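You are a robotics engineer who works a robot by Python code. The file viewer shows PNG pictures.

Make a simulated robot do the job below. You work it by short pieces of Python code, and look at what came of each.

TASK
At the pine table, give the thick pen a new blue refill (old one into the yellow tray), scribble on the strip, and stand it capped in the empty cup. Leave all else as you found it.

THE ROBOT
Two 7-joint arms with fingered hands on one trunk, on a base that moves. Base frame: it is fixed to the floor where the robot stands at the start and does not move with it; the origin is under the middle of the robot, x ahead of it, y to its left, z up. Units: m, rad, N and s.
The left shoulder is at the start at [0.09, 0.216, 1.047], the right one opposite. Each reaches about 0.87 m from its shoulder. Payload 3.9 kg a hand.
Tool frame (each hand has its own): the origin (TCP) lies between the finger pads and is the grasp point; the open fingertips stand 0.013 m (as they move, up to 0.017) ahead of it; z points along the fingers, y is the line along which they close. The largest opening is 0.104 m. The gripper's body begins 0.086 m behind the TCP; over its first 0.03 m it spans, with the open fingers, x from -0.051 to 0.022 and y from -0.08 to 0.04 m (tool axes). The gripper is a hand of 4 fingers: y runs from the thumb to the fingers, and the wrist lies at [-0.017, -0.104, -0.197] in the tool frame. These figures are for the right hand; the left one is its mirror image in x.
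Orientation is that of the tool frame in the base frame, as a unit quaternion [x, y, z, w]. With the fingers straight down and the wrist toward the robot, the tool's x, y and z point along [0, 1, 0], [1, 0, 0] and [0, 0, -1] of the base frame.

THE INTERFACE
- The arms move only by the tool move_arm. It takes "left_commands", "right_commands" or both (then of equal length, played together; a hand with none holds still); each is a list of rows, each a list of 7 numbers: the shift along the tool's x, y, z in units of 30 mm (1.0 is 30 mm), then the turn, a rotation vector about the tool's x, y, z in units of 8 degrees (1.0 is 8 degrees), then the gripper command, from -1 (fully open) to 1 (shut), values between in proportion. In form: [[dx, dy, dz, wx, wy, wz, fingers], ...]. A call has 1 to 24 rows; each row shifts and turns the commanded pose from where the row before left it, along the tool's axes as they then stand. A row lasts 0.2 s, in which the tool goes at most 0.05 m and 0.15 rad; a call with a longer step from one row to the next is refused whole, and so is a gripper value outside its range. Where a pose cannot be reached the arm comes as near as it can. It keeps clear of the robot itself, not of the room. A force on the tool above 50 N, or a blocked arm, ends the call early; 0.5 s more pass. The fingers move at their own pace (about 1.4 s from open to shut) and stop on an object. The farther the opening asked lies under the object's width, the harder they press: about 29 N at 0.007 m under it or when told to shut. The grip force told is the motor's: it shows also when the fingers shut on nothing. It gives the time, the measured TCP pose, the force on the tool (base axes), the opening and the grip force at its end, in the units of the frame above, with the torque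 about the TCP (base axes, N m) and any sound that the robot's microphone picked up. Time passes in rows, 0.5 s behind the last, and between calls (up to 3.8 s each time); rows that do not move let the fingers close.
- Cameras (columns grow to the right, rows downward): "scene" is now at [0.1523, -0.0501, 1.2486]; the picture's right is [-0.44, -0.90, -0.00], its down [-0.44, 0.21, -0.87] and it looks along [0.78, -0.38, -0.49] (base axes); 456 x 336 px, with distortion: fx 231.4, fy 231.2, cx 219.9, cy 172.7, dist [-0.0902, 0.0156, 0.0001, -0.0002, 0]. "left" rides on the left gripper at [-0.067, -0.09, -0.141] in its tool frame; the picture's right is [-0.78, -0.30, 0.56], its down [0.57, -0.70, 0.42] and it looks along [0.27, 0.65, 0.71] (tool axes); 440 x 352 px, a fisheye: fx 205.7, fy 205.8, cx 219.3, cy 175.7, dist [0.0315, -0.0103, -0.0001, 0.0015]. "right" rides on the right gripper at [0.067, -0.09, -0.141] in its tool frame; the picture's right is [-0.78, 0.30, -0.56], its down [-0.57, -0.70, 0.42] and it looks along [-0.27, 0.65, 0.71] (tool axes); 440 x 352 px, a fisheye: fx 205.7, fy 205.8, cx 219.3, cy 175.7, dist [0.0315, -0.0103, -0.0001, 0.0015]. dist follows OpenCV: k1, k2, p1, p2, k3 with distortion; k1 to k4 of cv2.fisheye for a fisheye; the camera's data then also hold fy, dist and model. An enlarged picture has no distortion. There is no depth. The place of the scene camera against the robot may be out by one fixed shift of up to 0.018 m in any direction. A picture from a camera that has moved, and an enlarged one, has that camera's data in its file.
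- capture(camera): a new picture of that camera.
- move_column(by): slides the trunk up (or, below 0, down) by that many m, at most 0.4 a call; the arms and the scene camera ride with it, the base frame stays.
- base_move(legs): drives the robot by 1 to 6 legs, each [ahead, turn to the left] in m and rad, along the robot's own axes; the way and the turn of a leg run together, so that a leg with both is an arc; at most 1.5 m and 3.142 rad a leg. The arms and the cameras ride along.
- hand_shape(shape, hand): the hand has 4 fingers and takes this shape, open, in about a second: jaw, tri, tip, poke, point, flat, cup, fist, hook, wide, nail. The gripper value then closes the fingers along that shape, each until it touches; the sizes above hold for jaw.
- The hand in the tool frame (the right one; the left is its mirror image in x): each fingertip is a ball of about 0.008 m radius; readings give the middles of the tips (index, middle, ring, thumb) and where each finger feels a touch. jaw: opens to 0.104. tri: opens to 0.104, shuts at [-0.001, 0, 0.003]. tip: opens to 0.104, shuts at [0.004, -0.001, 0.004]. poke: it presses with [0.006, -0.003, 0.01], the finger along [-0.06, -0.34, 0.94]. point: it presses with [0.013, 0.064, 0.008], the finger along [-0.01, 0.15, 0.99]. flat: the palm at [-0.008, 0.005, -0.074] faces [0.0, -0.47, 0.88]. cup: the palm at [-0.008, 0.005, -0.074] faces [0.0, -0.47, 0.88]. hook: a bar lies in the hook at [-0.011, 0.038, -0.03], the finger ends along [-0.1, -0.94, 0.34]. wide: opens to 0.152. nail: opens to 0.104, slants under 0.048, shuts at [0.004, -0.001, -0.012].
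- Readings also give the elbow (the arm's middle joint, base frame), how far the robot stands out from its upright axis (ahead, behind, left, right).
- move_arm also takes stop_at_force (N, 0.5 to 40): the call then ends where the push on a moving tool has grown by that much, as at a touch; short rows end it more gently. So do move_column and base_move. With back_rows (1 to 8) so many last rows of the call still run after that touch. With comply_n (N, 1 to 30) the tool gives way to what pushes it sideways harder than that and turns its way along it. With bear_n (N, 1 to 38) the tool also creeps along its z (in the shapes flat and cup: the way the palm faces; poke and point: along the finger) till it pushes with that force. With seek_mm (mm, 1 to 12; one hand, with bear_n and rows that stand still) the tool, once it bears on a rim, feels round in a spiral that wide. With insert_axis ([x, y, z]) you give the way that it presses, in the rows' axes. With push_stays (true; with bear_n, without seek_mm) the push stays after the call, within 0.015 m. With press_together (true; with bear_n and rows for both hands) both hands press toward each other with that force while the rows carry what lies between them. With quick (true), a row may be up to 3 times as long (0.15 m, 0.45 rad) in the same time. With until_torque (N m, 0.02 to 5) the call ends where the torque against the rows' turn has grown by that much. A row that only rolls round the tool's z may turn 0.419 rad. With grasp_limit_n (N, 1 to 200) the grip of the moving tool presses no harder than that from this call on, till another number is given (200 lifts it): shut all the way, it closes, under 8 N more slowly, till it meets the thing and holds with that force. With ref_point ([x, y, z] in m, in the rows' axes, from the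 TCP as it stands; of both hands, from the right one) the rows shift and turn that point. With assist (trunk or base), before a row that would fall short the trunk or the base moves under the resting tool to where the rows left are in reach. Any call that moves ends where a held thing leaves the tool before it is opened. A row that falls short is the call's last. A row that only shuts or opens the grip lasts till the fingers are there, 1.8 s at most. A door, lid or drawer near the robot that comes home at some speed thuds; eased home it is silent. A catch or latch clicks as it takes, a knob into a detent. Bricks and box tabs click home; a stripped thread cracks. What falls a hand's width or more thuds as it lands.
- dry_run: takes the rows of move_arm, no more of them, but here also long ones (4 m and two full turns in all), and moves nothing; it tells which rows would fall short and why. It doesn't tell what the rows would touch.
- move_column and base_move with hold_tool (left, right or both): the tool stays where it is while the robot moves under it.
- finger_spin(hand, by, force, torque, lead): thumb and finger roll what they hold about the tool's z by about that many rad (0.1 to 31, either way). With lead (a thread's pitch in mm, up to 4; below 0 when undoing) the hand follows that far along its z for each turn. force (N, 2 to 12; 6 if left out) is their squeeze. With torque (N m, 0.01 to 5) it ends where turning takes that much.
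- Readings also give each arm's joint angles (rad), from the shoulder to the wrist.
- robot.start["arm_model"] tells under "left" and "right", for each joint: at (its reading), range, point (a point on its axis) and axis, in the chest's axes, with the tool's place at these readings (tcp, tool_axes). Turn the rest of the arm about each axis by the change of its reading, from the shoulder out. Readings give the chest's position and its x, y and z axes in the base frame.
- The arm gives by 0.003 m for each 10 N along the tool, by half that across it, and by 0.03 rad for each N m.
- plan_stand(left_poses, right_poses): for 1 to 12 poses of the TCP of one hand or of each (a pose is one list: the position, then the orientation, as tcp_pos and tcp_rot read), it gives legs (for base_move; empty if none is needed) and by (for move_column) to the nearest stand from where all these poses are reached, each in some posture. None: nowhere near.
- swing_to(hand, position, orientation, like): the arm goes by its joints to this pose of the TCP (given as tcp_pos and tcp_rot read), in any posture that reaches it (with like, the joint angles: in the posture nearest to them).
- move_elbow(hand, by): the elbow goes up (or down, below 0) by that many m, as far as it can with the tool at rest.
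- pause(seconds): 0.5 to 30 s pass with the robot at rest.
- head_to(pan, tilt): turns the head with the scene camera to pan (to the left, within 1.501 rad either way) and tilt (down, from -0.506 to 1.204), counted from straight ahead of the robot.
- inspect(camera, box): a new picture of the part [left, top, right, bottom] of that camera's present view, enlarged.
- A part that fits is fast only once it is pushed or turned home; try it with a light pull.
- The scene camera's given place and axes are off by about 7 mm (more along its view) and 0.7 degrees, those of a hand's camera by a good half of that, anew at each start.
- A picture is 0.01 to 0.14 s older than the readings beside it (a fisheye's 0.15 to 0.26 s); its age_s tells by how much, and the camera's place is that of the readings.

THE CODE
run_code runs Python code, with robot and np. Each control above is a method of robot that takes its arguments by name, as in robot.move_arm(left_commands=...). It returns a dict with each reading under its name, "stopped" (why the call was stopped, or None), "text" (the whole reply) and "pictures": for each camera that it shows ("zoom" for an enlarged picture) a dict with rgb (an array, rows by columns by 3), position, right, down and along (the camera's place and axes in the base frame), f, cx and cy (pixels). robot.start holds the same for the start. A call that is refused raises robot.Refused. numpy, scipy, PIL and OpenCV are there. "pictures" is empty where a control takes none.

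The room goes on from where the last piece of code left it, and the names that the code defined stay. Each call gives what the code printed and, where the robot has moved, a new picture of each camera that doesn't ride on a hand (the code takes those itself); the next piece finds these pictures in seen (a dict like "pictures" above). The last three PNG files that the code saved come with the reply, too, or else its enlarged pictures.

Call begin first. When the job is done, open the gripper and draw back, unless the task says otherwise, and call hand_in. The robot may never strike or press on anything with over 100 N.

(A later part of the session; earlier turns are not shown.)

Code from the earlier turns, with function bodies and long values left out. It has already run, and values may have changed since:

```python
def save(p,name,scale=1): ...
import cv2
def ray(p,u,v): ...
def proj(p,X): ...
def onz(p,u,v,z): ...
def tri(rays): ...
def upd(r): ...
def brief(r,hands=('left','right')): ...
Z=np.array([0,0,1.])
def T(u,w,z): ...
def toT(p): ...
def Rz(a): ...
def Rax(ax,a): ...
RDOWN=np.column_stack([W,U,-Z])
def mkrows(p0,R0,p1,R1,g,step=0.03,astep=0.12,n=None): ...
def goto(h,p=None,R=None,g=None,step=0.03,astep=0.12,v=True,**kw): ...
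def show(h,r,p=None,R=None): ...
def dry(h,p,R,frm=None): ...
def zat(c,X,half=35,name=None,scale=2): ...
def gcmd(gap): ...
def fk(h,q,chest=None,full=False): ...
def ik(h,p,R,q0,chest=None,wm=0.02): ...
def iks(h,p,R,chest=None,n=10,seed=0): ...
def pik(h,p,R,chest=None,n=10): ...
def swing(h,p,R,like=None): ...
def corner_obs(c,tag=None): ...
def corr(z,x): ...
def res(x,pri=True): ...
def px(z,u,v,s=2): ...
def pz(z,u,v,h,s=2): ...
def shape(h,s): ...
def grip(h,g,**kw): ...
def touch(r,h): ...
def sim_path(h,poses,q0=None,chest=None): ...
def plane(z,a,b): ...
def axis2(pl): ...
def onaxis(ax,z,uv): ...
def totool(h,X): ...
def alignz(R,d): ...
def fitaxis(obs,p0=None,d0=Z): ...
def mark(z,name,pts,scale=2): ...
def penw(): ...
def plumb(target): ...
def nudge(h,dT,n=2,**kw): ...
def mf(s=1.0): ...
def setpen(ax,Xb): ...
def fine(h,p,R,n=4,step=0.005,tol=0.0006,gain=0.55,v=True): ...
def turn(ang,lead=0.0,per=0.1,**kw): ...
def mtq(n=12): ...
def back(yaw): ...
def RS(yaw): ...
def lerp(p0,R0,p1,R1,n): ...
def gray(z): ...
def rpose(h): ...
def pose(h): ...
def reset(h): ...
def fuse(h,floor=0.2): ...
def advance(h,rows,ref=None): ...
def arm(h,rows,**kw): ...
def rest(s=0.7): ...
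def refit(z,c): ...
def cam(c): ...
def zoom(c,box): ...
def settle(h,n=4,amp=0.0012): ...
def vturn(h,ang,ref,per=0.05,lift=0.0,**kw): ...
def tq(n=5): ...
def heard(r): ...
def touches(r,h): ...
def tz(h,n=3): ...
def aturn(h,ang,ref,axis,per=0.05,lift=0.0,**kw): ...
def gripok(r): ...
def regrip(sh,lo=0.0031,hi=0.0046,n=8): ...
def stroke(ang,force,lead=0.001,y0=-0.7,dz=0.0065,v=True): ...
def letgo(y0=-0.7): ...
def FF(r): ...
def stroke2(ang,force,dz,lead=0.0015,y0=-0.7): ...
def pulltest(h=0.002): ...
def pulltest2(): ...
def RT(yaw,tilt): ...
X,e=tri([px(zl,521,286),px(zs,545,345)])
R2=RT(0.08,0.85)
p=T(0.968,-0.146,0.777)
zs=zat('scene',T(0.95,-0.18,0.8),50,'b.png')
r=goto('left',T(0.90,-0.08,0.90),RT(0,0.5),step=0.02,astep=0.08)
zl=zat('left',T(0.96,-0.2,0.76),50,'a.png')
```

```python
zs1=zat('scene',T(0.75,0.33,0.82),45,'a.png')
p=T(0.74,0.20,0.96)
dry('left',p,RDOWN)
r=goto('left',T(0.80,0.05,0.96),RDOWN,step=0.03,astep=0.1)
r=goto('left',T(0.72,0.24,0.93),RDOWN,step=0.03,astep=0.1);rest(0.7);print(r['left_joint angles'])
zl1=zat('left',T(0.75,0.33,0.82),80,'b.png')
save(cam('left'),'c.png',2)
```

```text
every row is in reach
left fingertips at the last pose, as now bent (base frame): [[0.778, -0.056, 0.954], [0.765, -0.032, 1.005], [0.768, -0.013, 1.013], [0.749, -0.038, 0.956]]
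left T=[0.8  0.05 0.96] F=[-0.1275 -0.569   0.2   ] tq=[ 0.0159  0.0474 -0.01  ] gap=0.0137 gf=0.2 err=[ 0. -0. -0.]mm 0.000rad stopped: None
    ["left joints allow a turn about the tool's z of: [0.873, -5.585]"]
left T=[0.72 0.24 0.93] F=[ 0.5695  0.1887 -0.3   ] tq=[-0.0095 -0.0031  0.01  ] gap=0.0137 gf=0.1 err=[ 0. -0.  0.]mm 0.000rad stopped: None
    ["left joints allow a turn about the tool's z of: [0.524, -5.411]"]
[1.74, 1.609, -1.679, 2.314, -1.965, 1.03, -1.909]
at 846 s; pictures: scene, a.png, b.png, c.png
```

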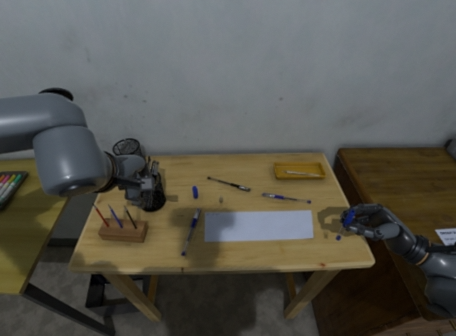

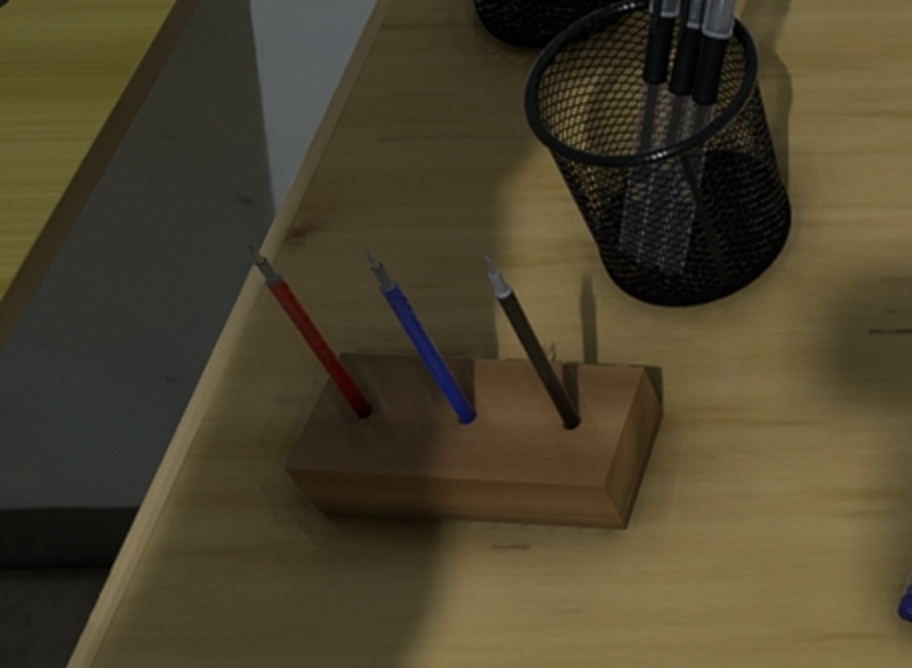

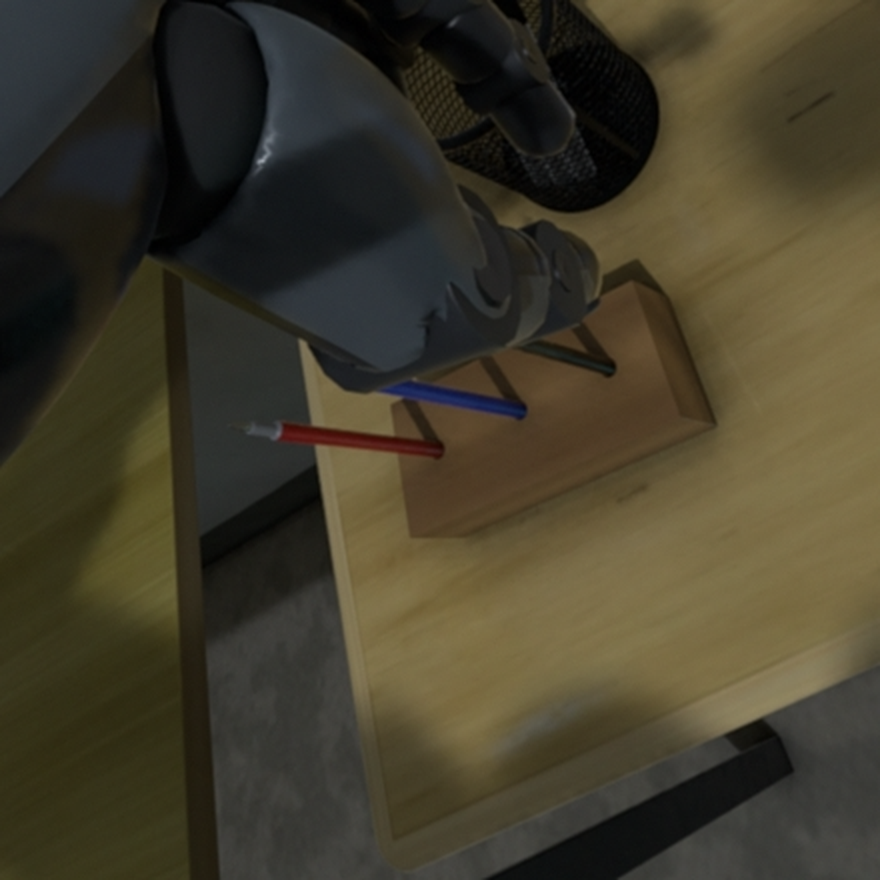

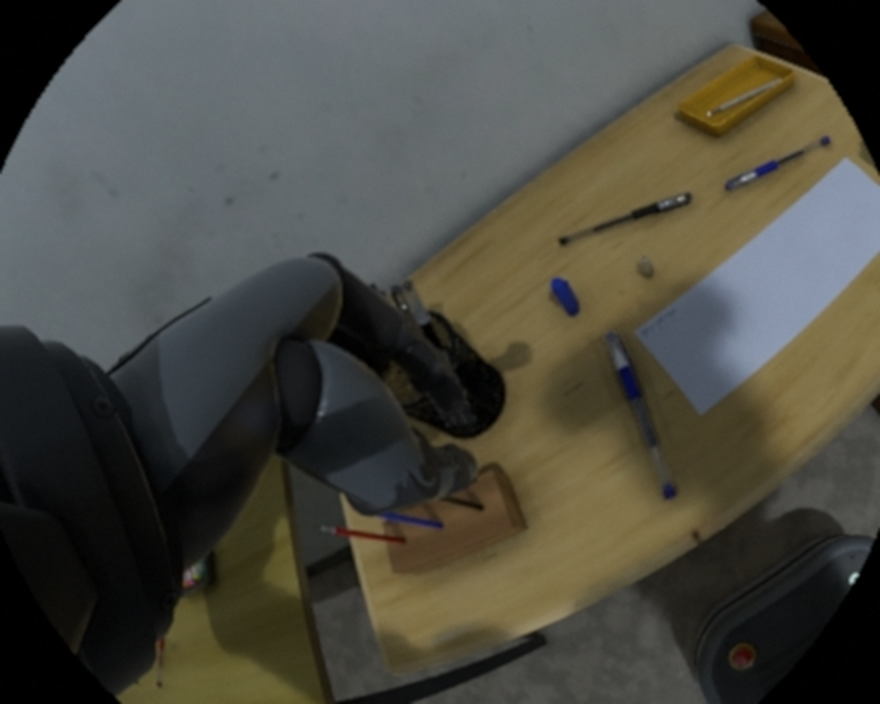

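```python
p=T(0.77,0.36,0.97)
dry('left',p,RDOWN)
goto('left',T(0.73,0.25,0.97),RDOWN)
r=goto('left',p,RDOWN,step=0.02);rest(0.7);print(r['left_joint angles'])
zl2=zat('left',T(0.735,0.335,0.83),45,'a.png')
r=goto('left',T(0.78,0.24,0.97),RDOWN,step=0.02);rest(0.7);print(r['left_joint angles'])
zl3=zat('left',T(0.735,0.335,0.83),45,'b.png')
```

```text
every row is in reach
left fingertips at the last pose, as now bent (base frame): [[0.857, 0.086, 0.964], [0.844, 0.11, 1.015], [0.847, 0.129, 1.023], [0.828, 0.104, 0.965]]
left T=[0.73 0.25 0.97] F=[-0.2517  0.7594  0.7   ] tq=[0.0095 0.0031 0.03  ] gap=0.0137 gf=0.0 err=[-0.  0.  0.]mm 0.000rad stopped: None
    ["left joints allow a turn about the tool's z of: [0.524, -5.585]"]
left T=[0.77 0.36 0.97] F=[-0.1264  0.0635 -0.2   ] tq=[ 0.0031 -0.0095 -0.03  ] gap=0.0137 gf=0.0 err=[ 0. -0.  0.]mm 0.000rad stopped: None
    ["left joints allow a turn about the tool's z of: [0.175, -5.76]"]
[1.667, 1.864, -1.653, 2.065, -1.672, 0.883, -2.501]
left T=[0.78 0.24 0.97] F=[-0.7577  0.697  -0.2   ] tq=[ 0.0411  0.0031 -0.01  ] gap=0.0137 gf=0.0 err=[-0. -0. -0.]mm 0.000rad stopped: None
    ["left joints allow a turn about the tool's z of: [0.524, -5.585]"]
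[1.763, 1.513, -1.628, 2.08, -1.824, 1.037, -2.079]
at 852 s; pictures: scene, a.png, b.png
```

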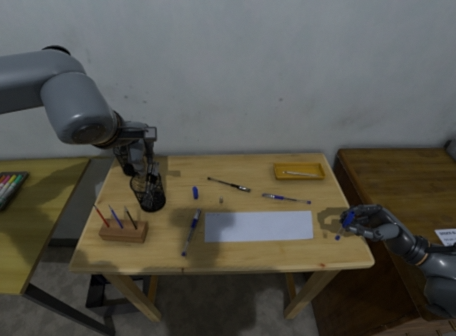

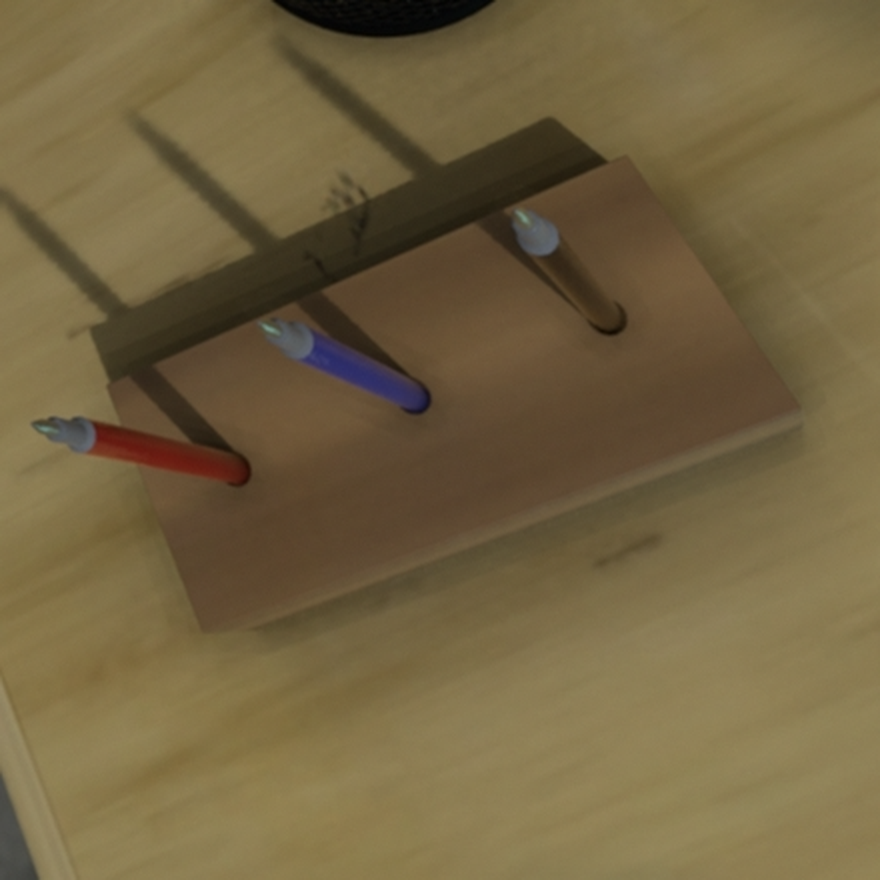

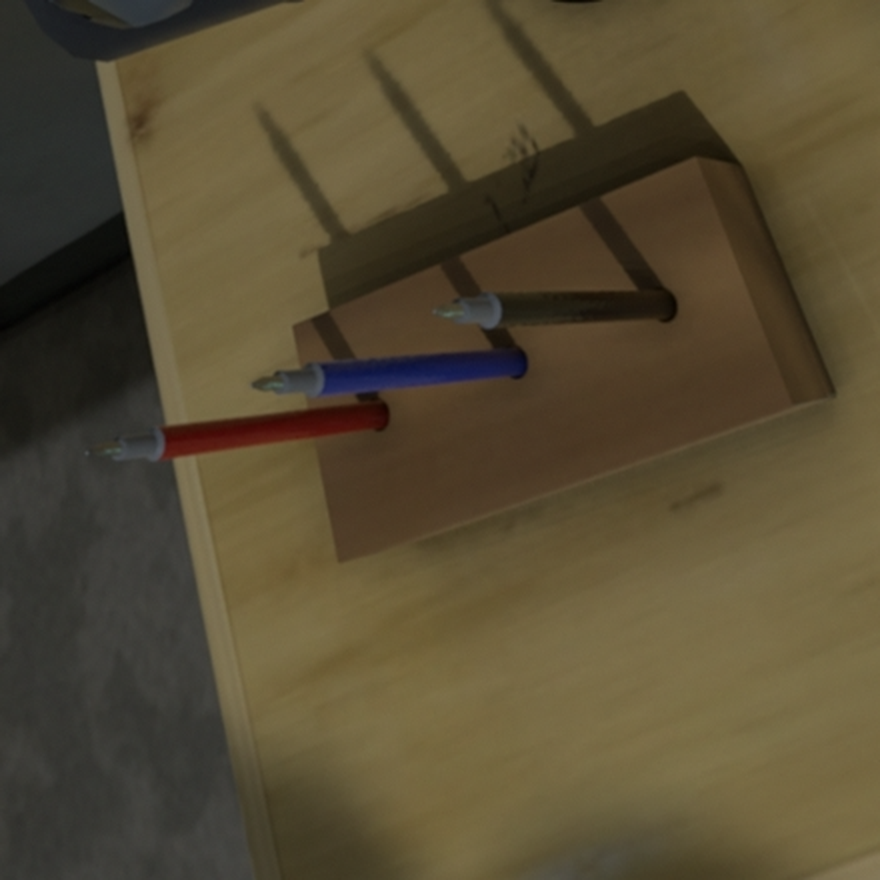

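```python
for nm,a,b_,c in [('blue tip',(260,324),(252,386),(369,255)),('blue sh',(298,342),(312,380),(391,287)),('blue hole',(415,397),(512,363),(466,416)),('red tip',(33,425),(86,453),(251,246)),('black tip',(518,210),(433,313),(487,256)),('red hole',(234,471),(374,416),(364,411)),('black hole',(608,317),(661,305),(571,422))]:
    X,e=tri([px(zl2,*a),px(zl3,*b_)]);X3,e3=tri([px(zl2,*a),px(zl3,*b_),px(zs1,*c)]);print(nm,toT(X),np.round(e,4),toT(X3),np.round(e3,4))
for yaw in(0,-0.35,-0.7):
    print(yaw)
    sim_path('left',[(T(0.74,0.335,z),Rz(yaw)@RDOWN) for z in(0.95,0.86,1.0)])
```

```text
blue tip [0.7343 0.3365 0.8864] [0.0003 0.0003] [0.7345 0.3373 0.8844] [0.0004 0.0007 0.0005]
blue sh [0.7341 0.3363 0.8681] [0.0004 0.0004] [0.7343 0.3366 0.8667] [0.0003 0.0008 0.0005]
blue hole [0.7335 0.3361 0.7887] [0.0005 0.0005] [0.7337 0.3366 0.7867] [0.0004 0.0007 0.0003]
red tip [0.7368 0.3751 0.8874] [0.0004 0.0004] [0.7369 0.3758 0.8864] [0.0004 0.0005 0.0003]
black tip [0.7313 0.2971 0.8873] [0.0003 0.0003] [0.7314 0.2972 0.8867] [0.0002 0.0004 0.0002]
red hole [0.7363 0.3756 0.7882] [0.0004 0.0004] [0.7366 0.3761 0.7862] [0.0004 0.0008 0.0007]
black hole [0.7311 0.2976 0.7873] [0.0004 0.0004] [0.7313 0.2978 0.7855] [0.0004 0.0007 0.0004]
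0
   [ 0.42  1.82 -0.35  2.16 -1.76  0.97 -2.38] e 0.000 m 0.35
   [ 0.75  1.74 -0.93  2.17 -2.04  0.83 -2.21] e 0.000 m 0.34
   [ 0.33  1.85 -0.14  2.12 -1.62  1.05 -2.45] e 0.000 m 0.39
-0.35
   [ 0.04  1.79 -0.04  2.05 -1.48  0.83 -2.97] e 0.001 m 0.03
   [ 0.77  1.79 -1.04  2.08 -1.67  0.57 -2.86] e 0.000 m 0.14
   [ 1.8   1.96 -1.76  2.11 -1.39  0.84 -3.  ] e 0.019 m 0.00
-0.7
   [ 1.5   1.87 -1.57  2.17 -1.57  0.72 -3.  ] e 0.526 m 0.00
   [ 2.14  1.66 -2.57  2.08 -1.66  0.31 -3.  ] e 0.384 m 0.00
   [ 0.31  1.62 -0.07  2.08 -1.57  1.13 -3.  ] e 0.562 m 0.00
at 852 s; pictures: none, as the robot has not moved
```

```python
TIPC=np.array([-0.0036,-0.0003,0.004])
RB=RDOWN@Rax(np.array([1.,0,0]),-0.08)
XB=T(0.7342,0.3364,0.8735)
pB=XB-RB@TIPC
dry('left',pB+Z*0.03,RB)
r=goto('left',pB+Z*0.06,RB,g=gcmd(0.022),step=0.02);settle('left',3)
r=goto('left',pB+Z*0.025,RB,step=0.01);rest(0.7);print(r['left_joint angles'],r['left_fingertips'])
zl4=zat('left',XB+Z*0.008,35);mark(zl4,'a.png',[T(0.7342,0.3364,0.8855),T(0.7342,0.3364,0.8675),T(0.7342,0.3364,0.84)])
zs4=zat('scene',XB+Z*0.008,25);mark(zs4,'b.png',[T(0.7342,0.3364,0.8855),T(0.7342,0.3364,0.8675)])
```

```text
every row is in reach
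left fingertips at the last pose, as now bent (base frame): [[0.817, 0.078, 0.903], [0.801, 0.104, 0.953], [0.803, 0.123, 0.96], [0.789, 0.096, 0.902]]
left T=[0.7342 0.34   0.9375] F=[-0.1573  0.4746  0.5   ] tq=[ 0.0506 -0.0254  0.02  ] gap=0.0173 gf=0.1 err=[ 0.  0. -0.]mm 0.000rad stopped: None
    ["left joints allow a turn about the tool's z of: [0.349, -5.76]"]
left T=[0.7342 0.34   0.9025] F=[-0.1264  0.0635  0.4   ] tq=[-0.019  -0.0063  0.04  ] gap=0.0173 gf=0.1 err=[0. 0. 0.]mm 0.000rad stopped: None
    ["left joints allow a turn about the tool's z of: [0.175, -5.585]"]
[1.553, 1.894, -1.707, 2.272, -2.04, 0.75, -2.164] [[-0.0079, 0.0175, 0.0049], [0.0106, -0.0042, -0.0467], [0.0296, -0.0069, -0.0541], [0.0002, -0.0186, 0.0039]]
at 859 s; pictures: scene, a.png, b.png
```

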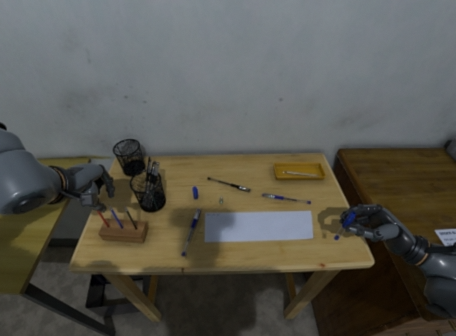

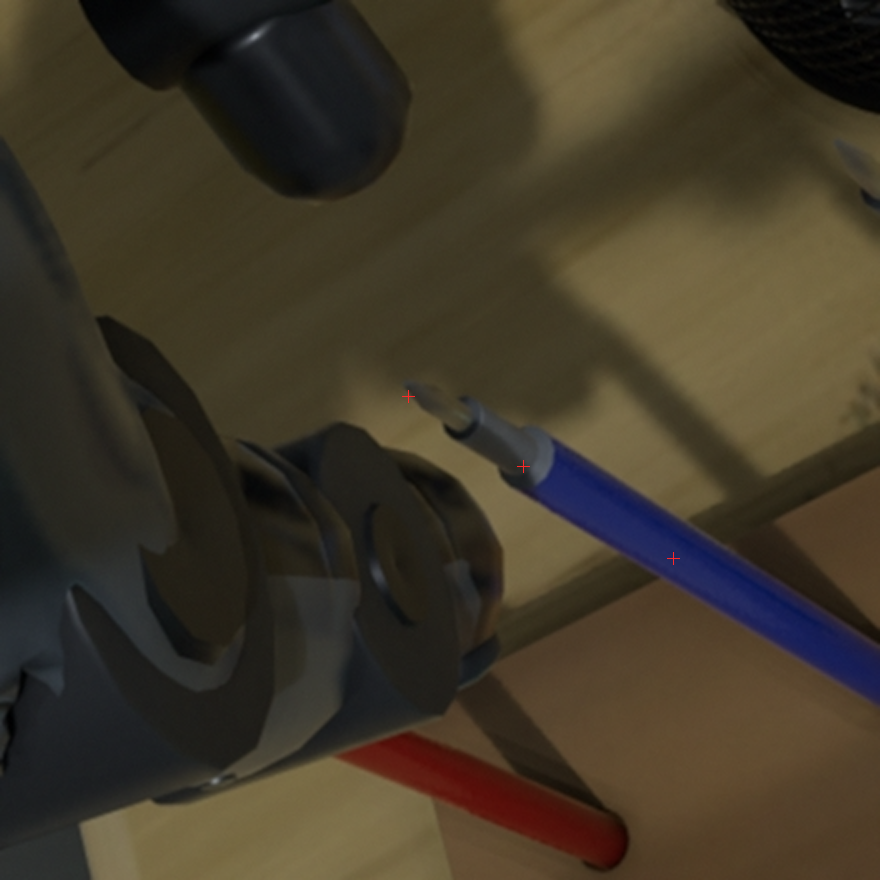

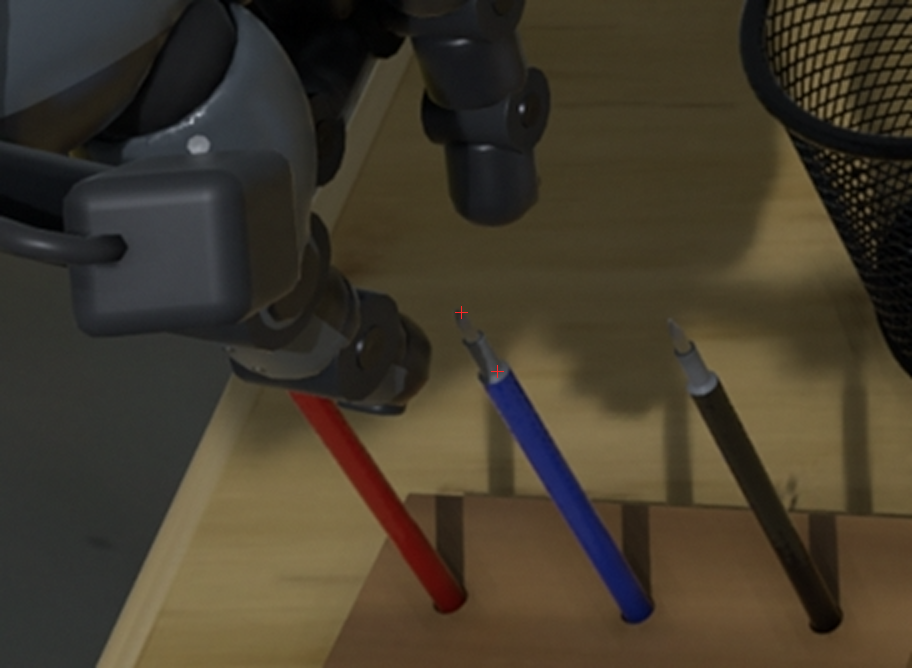

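```python
pB2=pB+T(0.0005,-0.0003,0)
r=goto('left',pB2,RB,step=0.005,stop_at_force=2)
r=arm('left',[[0,0,0,0,0,0,gcmd(g)] for g in (0.018,0.014,0.011)]);r=rest(0.8);print(r['left_fingertips'],touch(r,'left'))
p,R=pose('left');tips=[p+R@np.array(t) for t in r['left_fingertips']]
zl5=zat('left',XB,25);mark(zl5,'a.png',[tips[0],tips[3],(tips[0]+tips[3])/2])
zs5=zat('scene',XB,20);mark(zs5,'b.png',[tips[0],tips[3],(tips[0]+tips[3])/2])
```

```text
left T=[0.7347 0.3397 0.8775] F=[-0.2848 -0.0944  0.8   ] tq=[-0.0189  0.0253  0.02  ] gap=0.0173 gf=0.0 err=[0. 0. 0.]mm 0.000rad stopped: None
    ["left joints allow a turn about the tool's z of: [0.175, -5.585]"]
[[-0.0081, 0.0117, 0.0048], [0.0106, -0.0042, -0.0467], [0.0296, -0.0069, -0.0541], [0.0005, -0.0137, 0.0029]] []
at 863 s; pictures: scene, a.png, b.png
```

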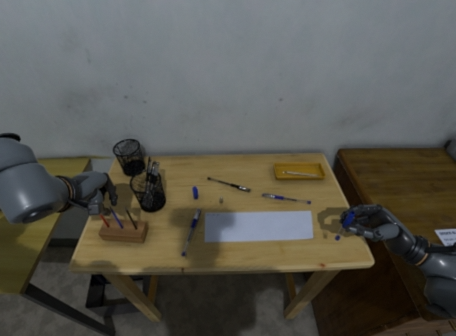

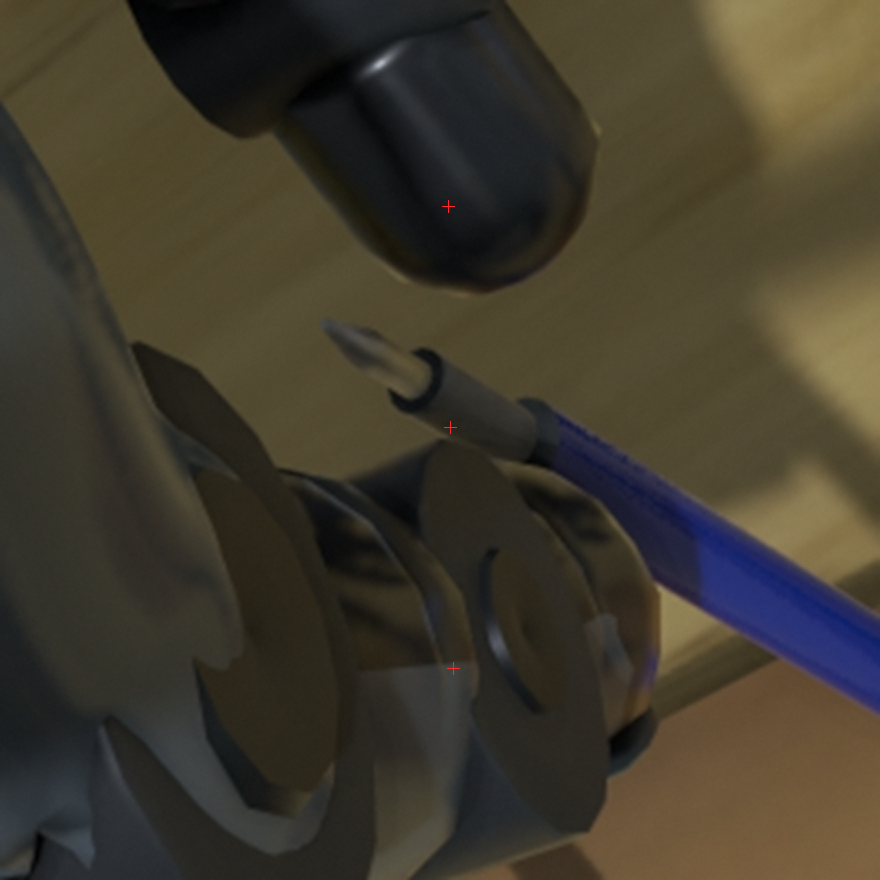

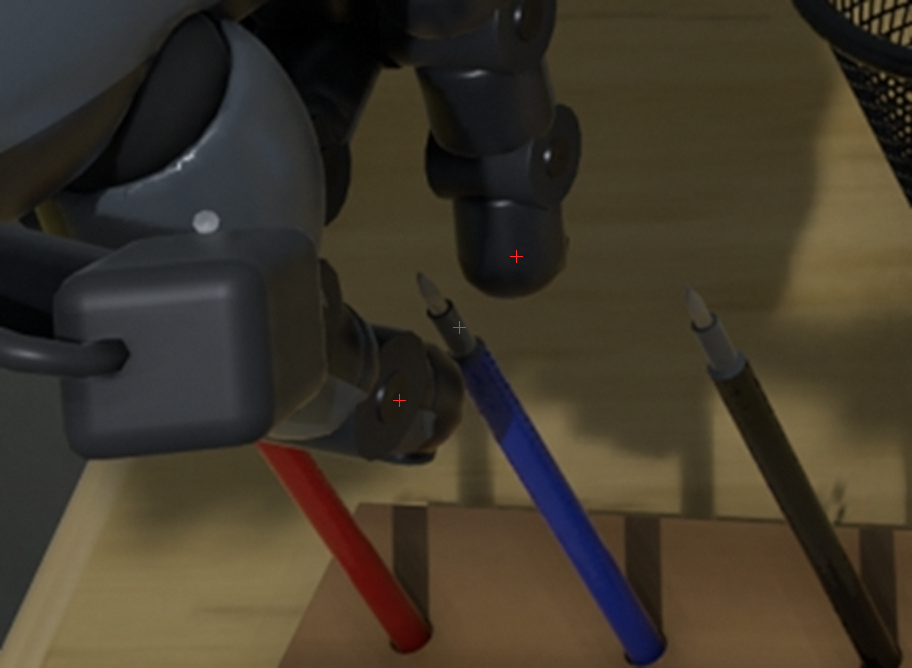

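```python
zr5=zat('right',XB,12);mark(zr5,'a.png',[tips[0],tips[3],(tips[0]+tips[3])/2])
```

```text
at 863 s; pictures: a.png
```

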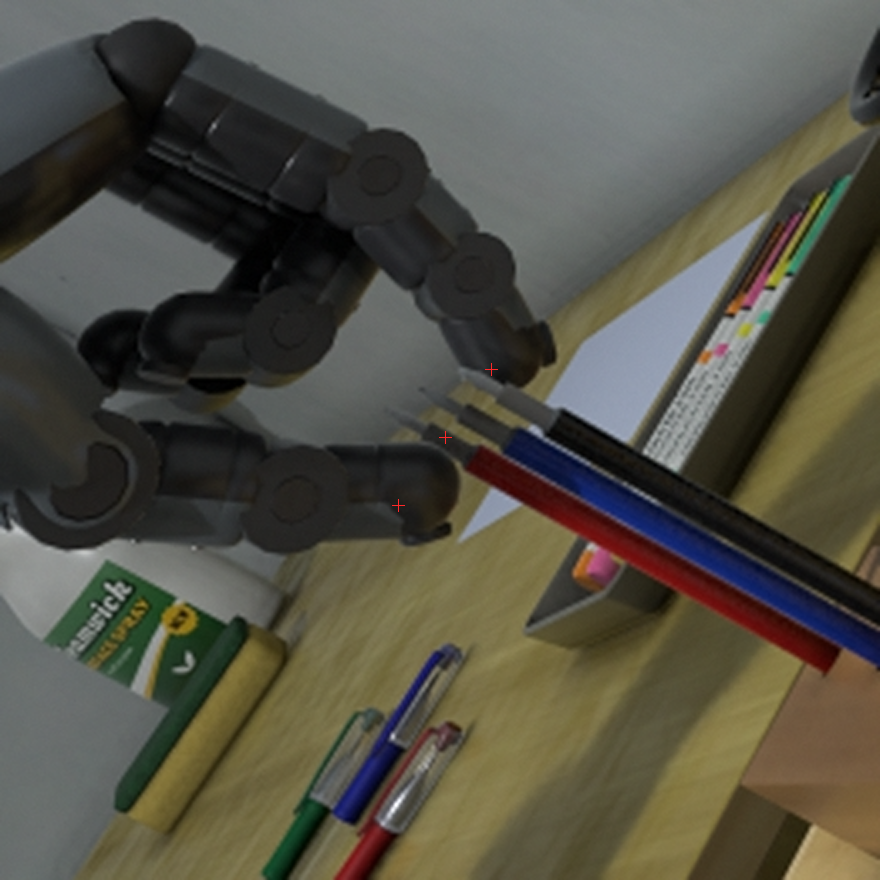

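```python
def tr3(obs):
    X,e=tri([px(z,*uv) for z,uv in obs]);return X,np.round(np.array(e)*1000,1)
tip,e=tr3([(zl5,(324,322)),(zs5,(419,273)),(zr5,(420,389))]);print('tip',toT(tip),e)
ht,e=tr3([(zl5,(416,381)),(zs5,(440,309)),(zr5,(466,414))]);print('holder top',toT(ht),e)
I,e=tr3([(zl5,(475,178)),(zs5,(512,243)),(zr5,(497,345))]);print('index',toT(I),e,totool('left',I))
Th,e=tr3([(zl5,(525,610)),(zs5,(408,398)),(zr5,(416,487))]);print('thumb',toT(Th),e,totool('left',Th))
print('mid-holdertop',toT((I+Th)/2-ht)*1000)
print([toT(t) for t in tips])
im=cv2.resize(zr5['rgb'],None,fx=2,fy=2,interpolation=cv2.INTER_CUBIC)[280:580,320:620]
im=np.clip(im.astype(float)*1.8,0,255).astype(np.uint8);save(im,'a.png',3)
```

```text
tip [0.7387 0.3386 0.8816] [1.3 1.6 0.9]
holder top [0.7391 0.3391 0.8719] [1.3 1.6 0.7]
index [0.749  0.3308 0.8742] [2.1 1.6 1.9] [-0.0088  0.014   0.0043]
thumb [0.7234 0.3377 0.8722] [1.9 2.2 1.5] [-0.0019 -0.0116  0.0043]
mid-holdertop [-2.9351 -4.8493  1.2754]
[array([0.7467, 0.3315, 0.8736]), array([0.7268, 0.3501, 0.9237]), array([0.7235, 0.3691, 0.9308]), array([0.7213, 0.3401, 0.8735])]
at 863 s; pictures: a.png
```

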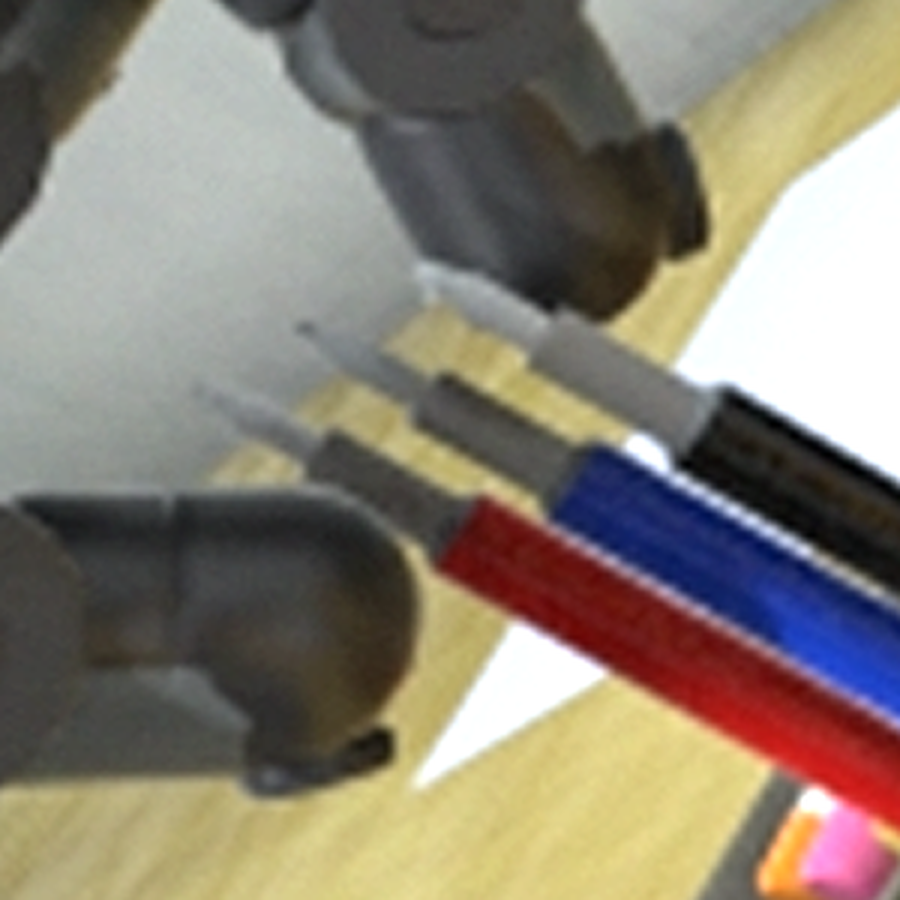

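```python
nudge('left',(0.0025,0.0043,0),n=2);nudge('left',(0,0,-0.005),n=2);r=rest(0.8);print(touch(r,'left'))
p,R=pose('left');tips=[p+R@np.array(t) for t in r['left_fingertips']];XB=(tips[0]+tips[3])/2
zl5=zat('left',XB,25,'a.png');zs5=zat('scene',XB,15,'b.png');zr5=zat('right',XB,12)
def bright(z,name,g=1.8,scale=2): save(np.clip(z['rgb'].astype(float)*g,0,255).astype(np.uint8),name,scale)
bright(zl5,'a.png');bright(zs5,'b.png');bright(zr5,'c.png')
```

```text
[]
at 865 s; pictures: scene, a.png, b.png, c.png
```

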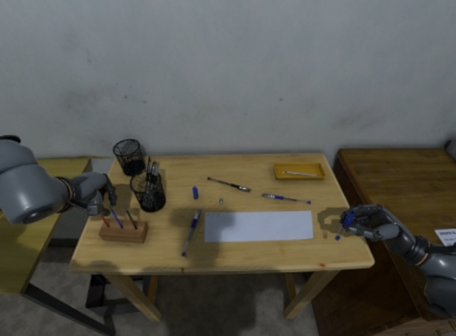

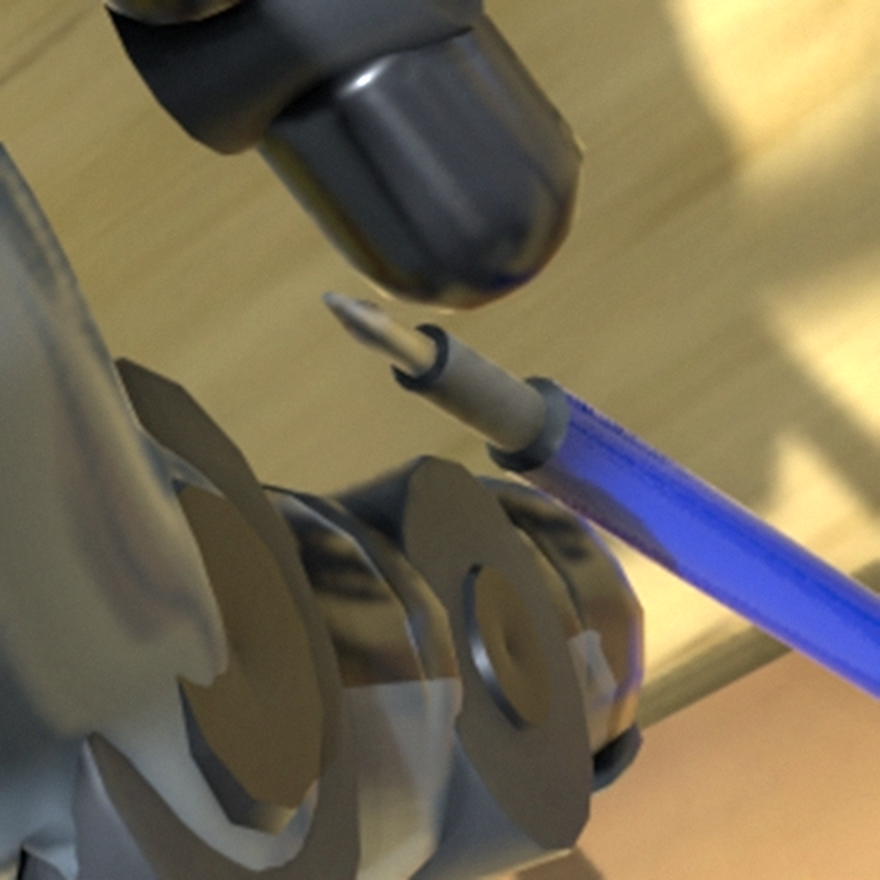

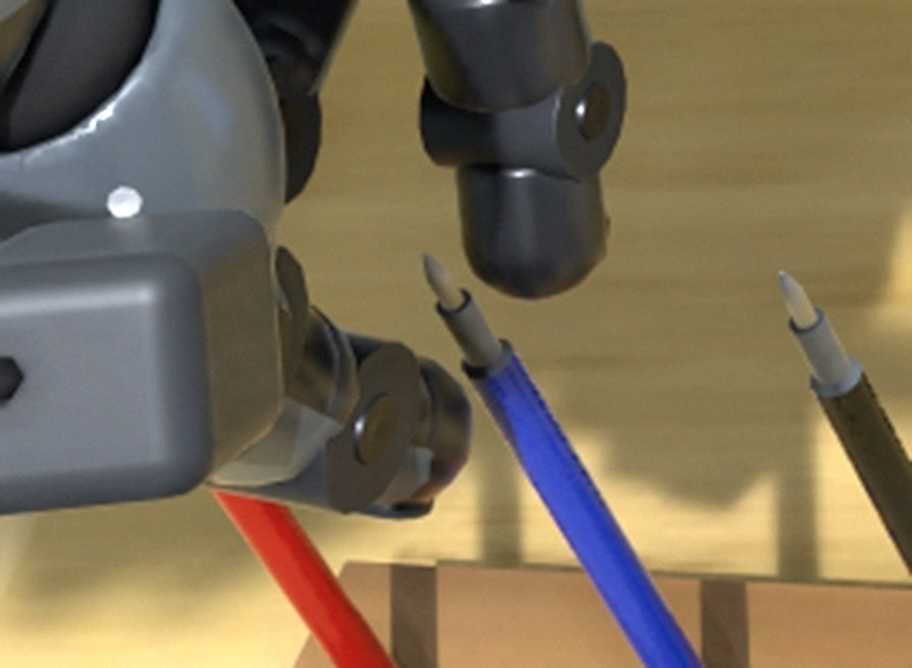

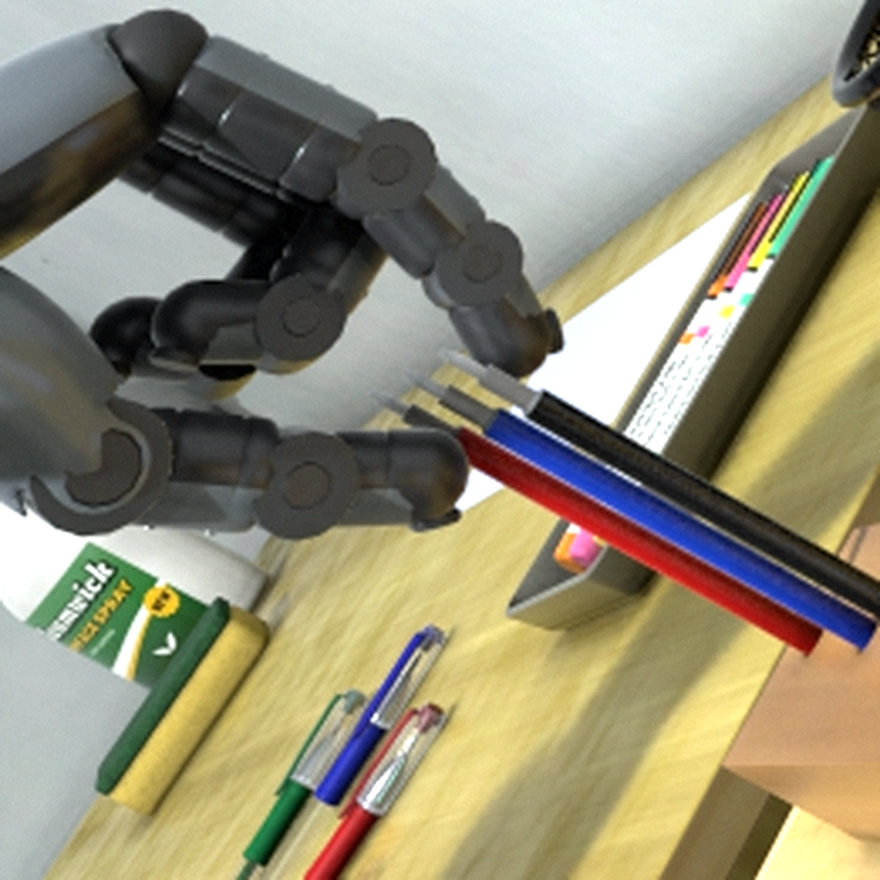

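```python
nudge('left',(0.0002,-0.0003,-0.0007),n=1);rest(0.5)
for g in (0.008,0.004,0.0008):
    r=arm('left',[[0,0,0,0,0,0,gcmd(g)]],grasp_limit_n=4);r=rest(0.6)
    print(g,r['left_fingertips'][0],r['left_fingertips'][3],touch(r,'left'),r['left_grip_force'],toT(np.array(r['left_mean force'])))
print(tz('left'))
zl5=zat('left',XB,25);zs5=zat('scene',XB,15);zr5=zat('right',XB,12)
bright(zl5,'a.png');bright(zs5,'b.png');bright(zr5,'c.png')
```

```text
0.008 [-0.0073, 0.0067, 0.0025] [0.0, -0.0101, 0.001] ['left_touch: [[-0.0062, 0.0017, 0.0024], -, -, [-0.004, -0.0038, 0.0021]]'] 3.5 [-0.0504  0.1203 -0.04  ]
0.004 [-0.0073, 0.0067, 0.0025] [-0.0015, -0.0099, 0.0014] ['left_touch: [[-0.0052, 0.0016, 0.0031], -, -, [-0.0039, -0.0031, 0.0022]]'] 4.0 [0.2755 0.2177 0.09  ]
0.0008 [-0.0076, 0.006, 0.003] [0.0, -0.0087, 0.0021] ['left_touch: [[-0.0055, -0.0001, 0.003], -, -, [-0.0035, -0.0029, 0.0021]]'] 3.3 [-0.2341 -0.0565  0.39  ]
[[-0.0052  0.0009  0.003 ]
 [    nan     nan     nan]
 [    nan     nan     nan]
 [-0.0043 -0.003   0.0035]]
at 871 s; pictures: scene, a.png, b.png, c.png
```

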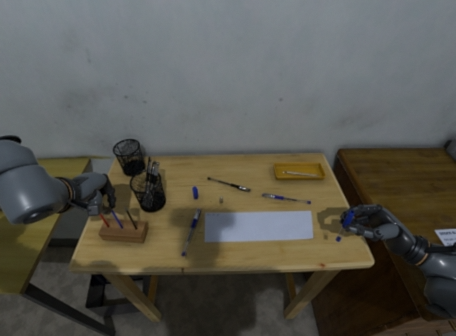

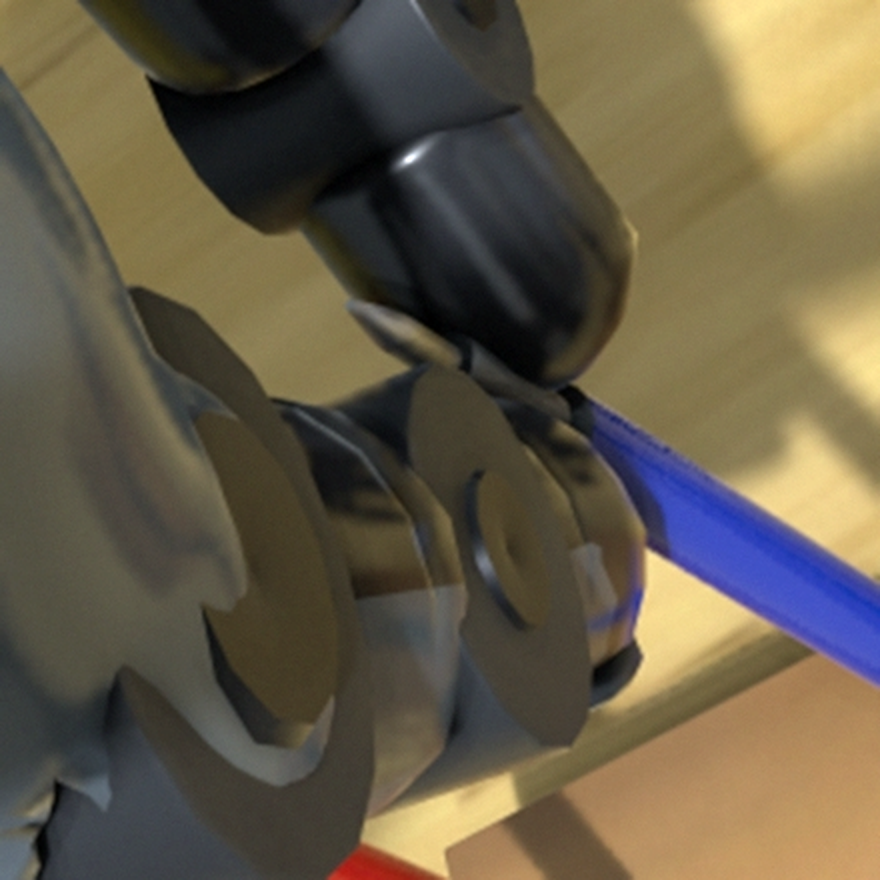

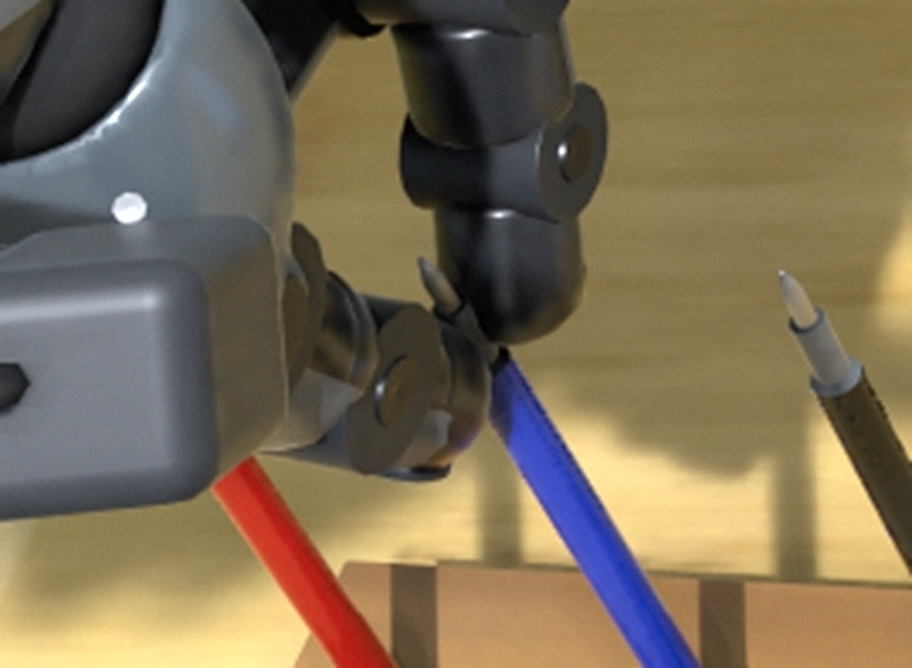

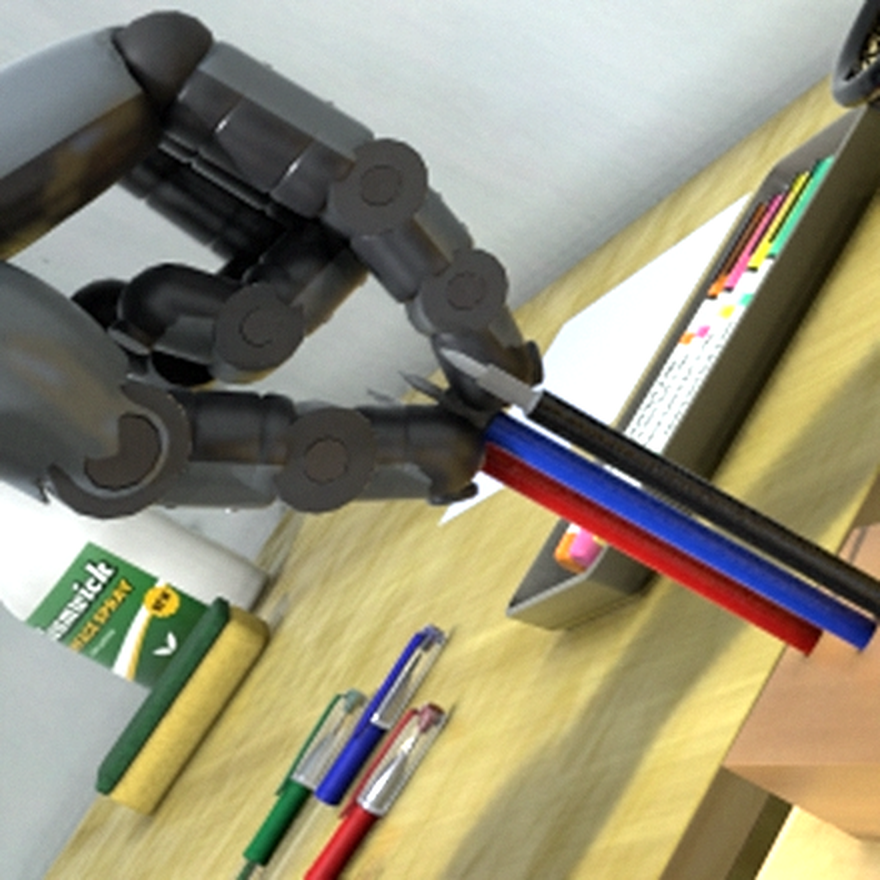

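```python
for dz in (0.008,0.016,0.02):
    r=nudge('left',(0,0,dz),n=4);heard(r);r=mf(0.6)
    if r['stopped']: break
zs5=zat('scene',T(0.738,0.339,0.85),40);bright(zs5,'b.png',1.5)
```

```text
meanF L [-0.3576 -0.1607 -0.26  ] R [ 0.3762 -0.0544 -0.12  ] L [0.7374 0.3439 0.8793] R [ 0.6802 -0.21    0.8854] gaps 0.0045 0.005 gf 3.9 15.7
    ['left_touch: [[-0.0054, 0.0006, 0.0024], -, -, [-0.0037, -0.0033, 0.0034]]'] ['right_touch: [[0.008, 0.0046, 0.0036], [-0.0111, 0.0036, 0.0025], -, [-0.0014, -0.0079, 0.0026]]']
meanF L [-0.4964  0.0673  0.02  ] R [-0.1139 -0.0061 -0.14  ] L [0.7375 0.3438 0.8953] R [ 0.6802 -0.21    0.8854] gaps 0.0044 0.005 gf 4.0 16.9
    ['left_touch: [[-0.0048, 0.0006, 0.0036], -, -, [-0.0039, -0.0027, 0.0026]]'] ['right_touch: [[0.008, 0.005, 0.0035], [-0.0117, 0.0044, 0.0033], -, [-0.0011, -0.0083, 0.0034]]']
meanF L [-0.31   -0.0501  0.07  ] R [ 0.1199 -0.1394  0.08  ] L [0.7374 0.3435 0.915 ] R [ 0.6802 -0.21    0.8854] gaps 0.0045 0.005 gf 3.6 16.5
    ['left_touch: [[-0.0049, 0.0012, 0.002], -, -, [-0.0034, -0.0027, 0.0027]]'] ['right_touch: [[0.0078, 0.0047, 0.0037], [-0.0108, 0.0049, 0.0026], -, [-0.0008, -0.0078, 0.0031]]']
at 876 s; pictures: scene, b.png
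```

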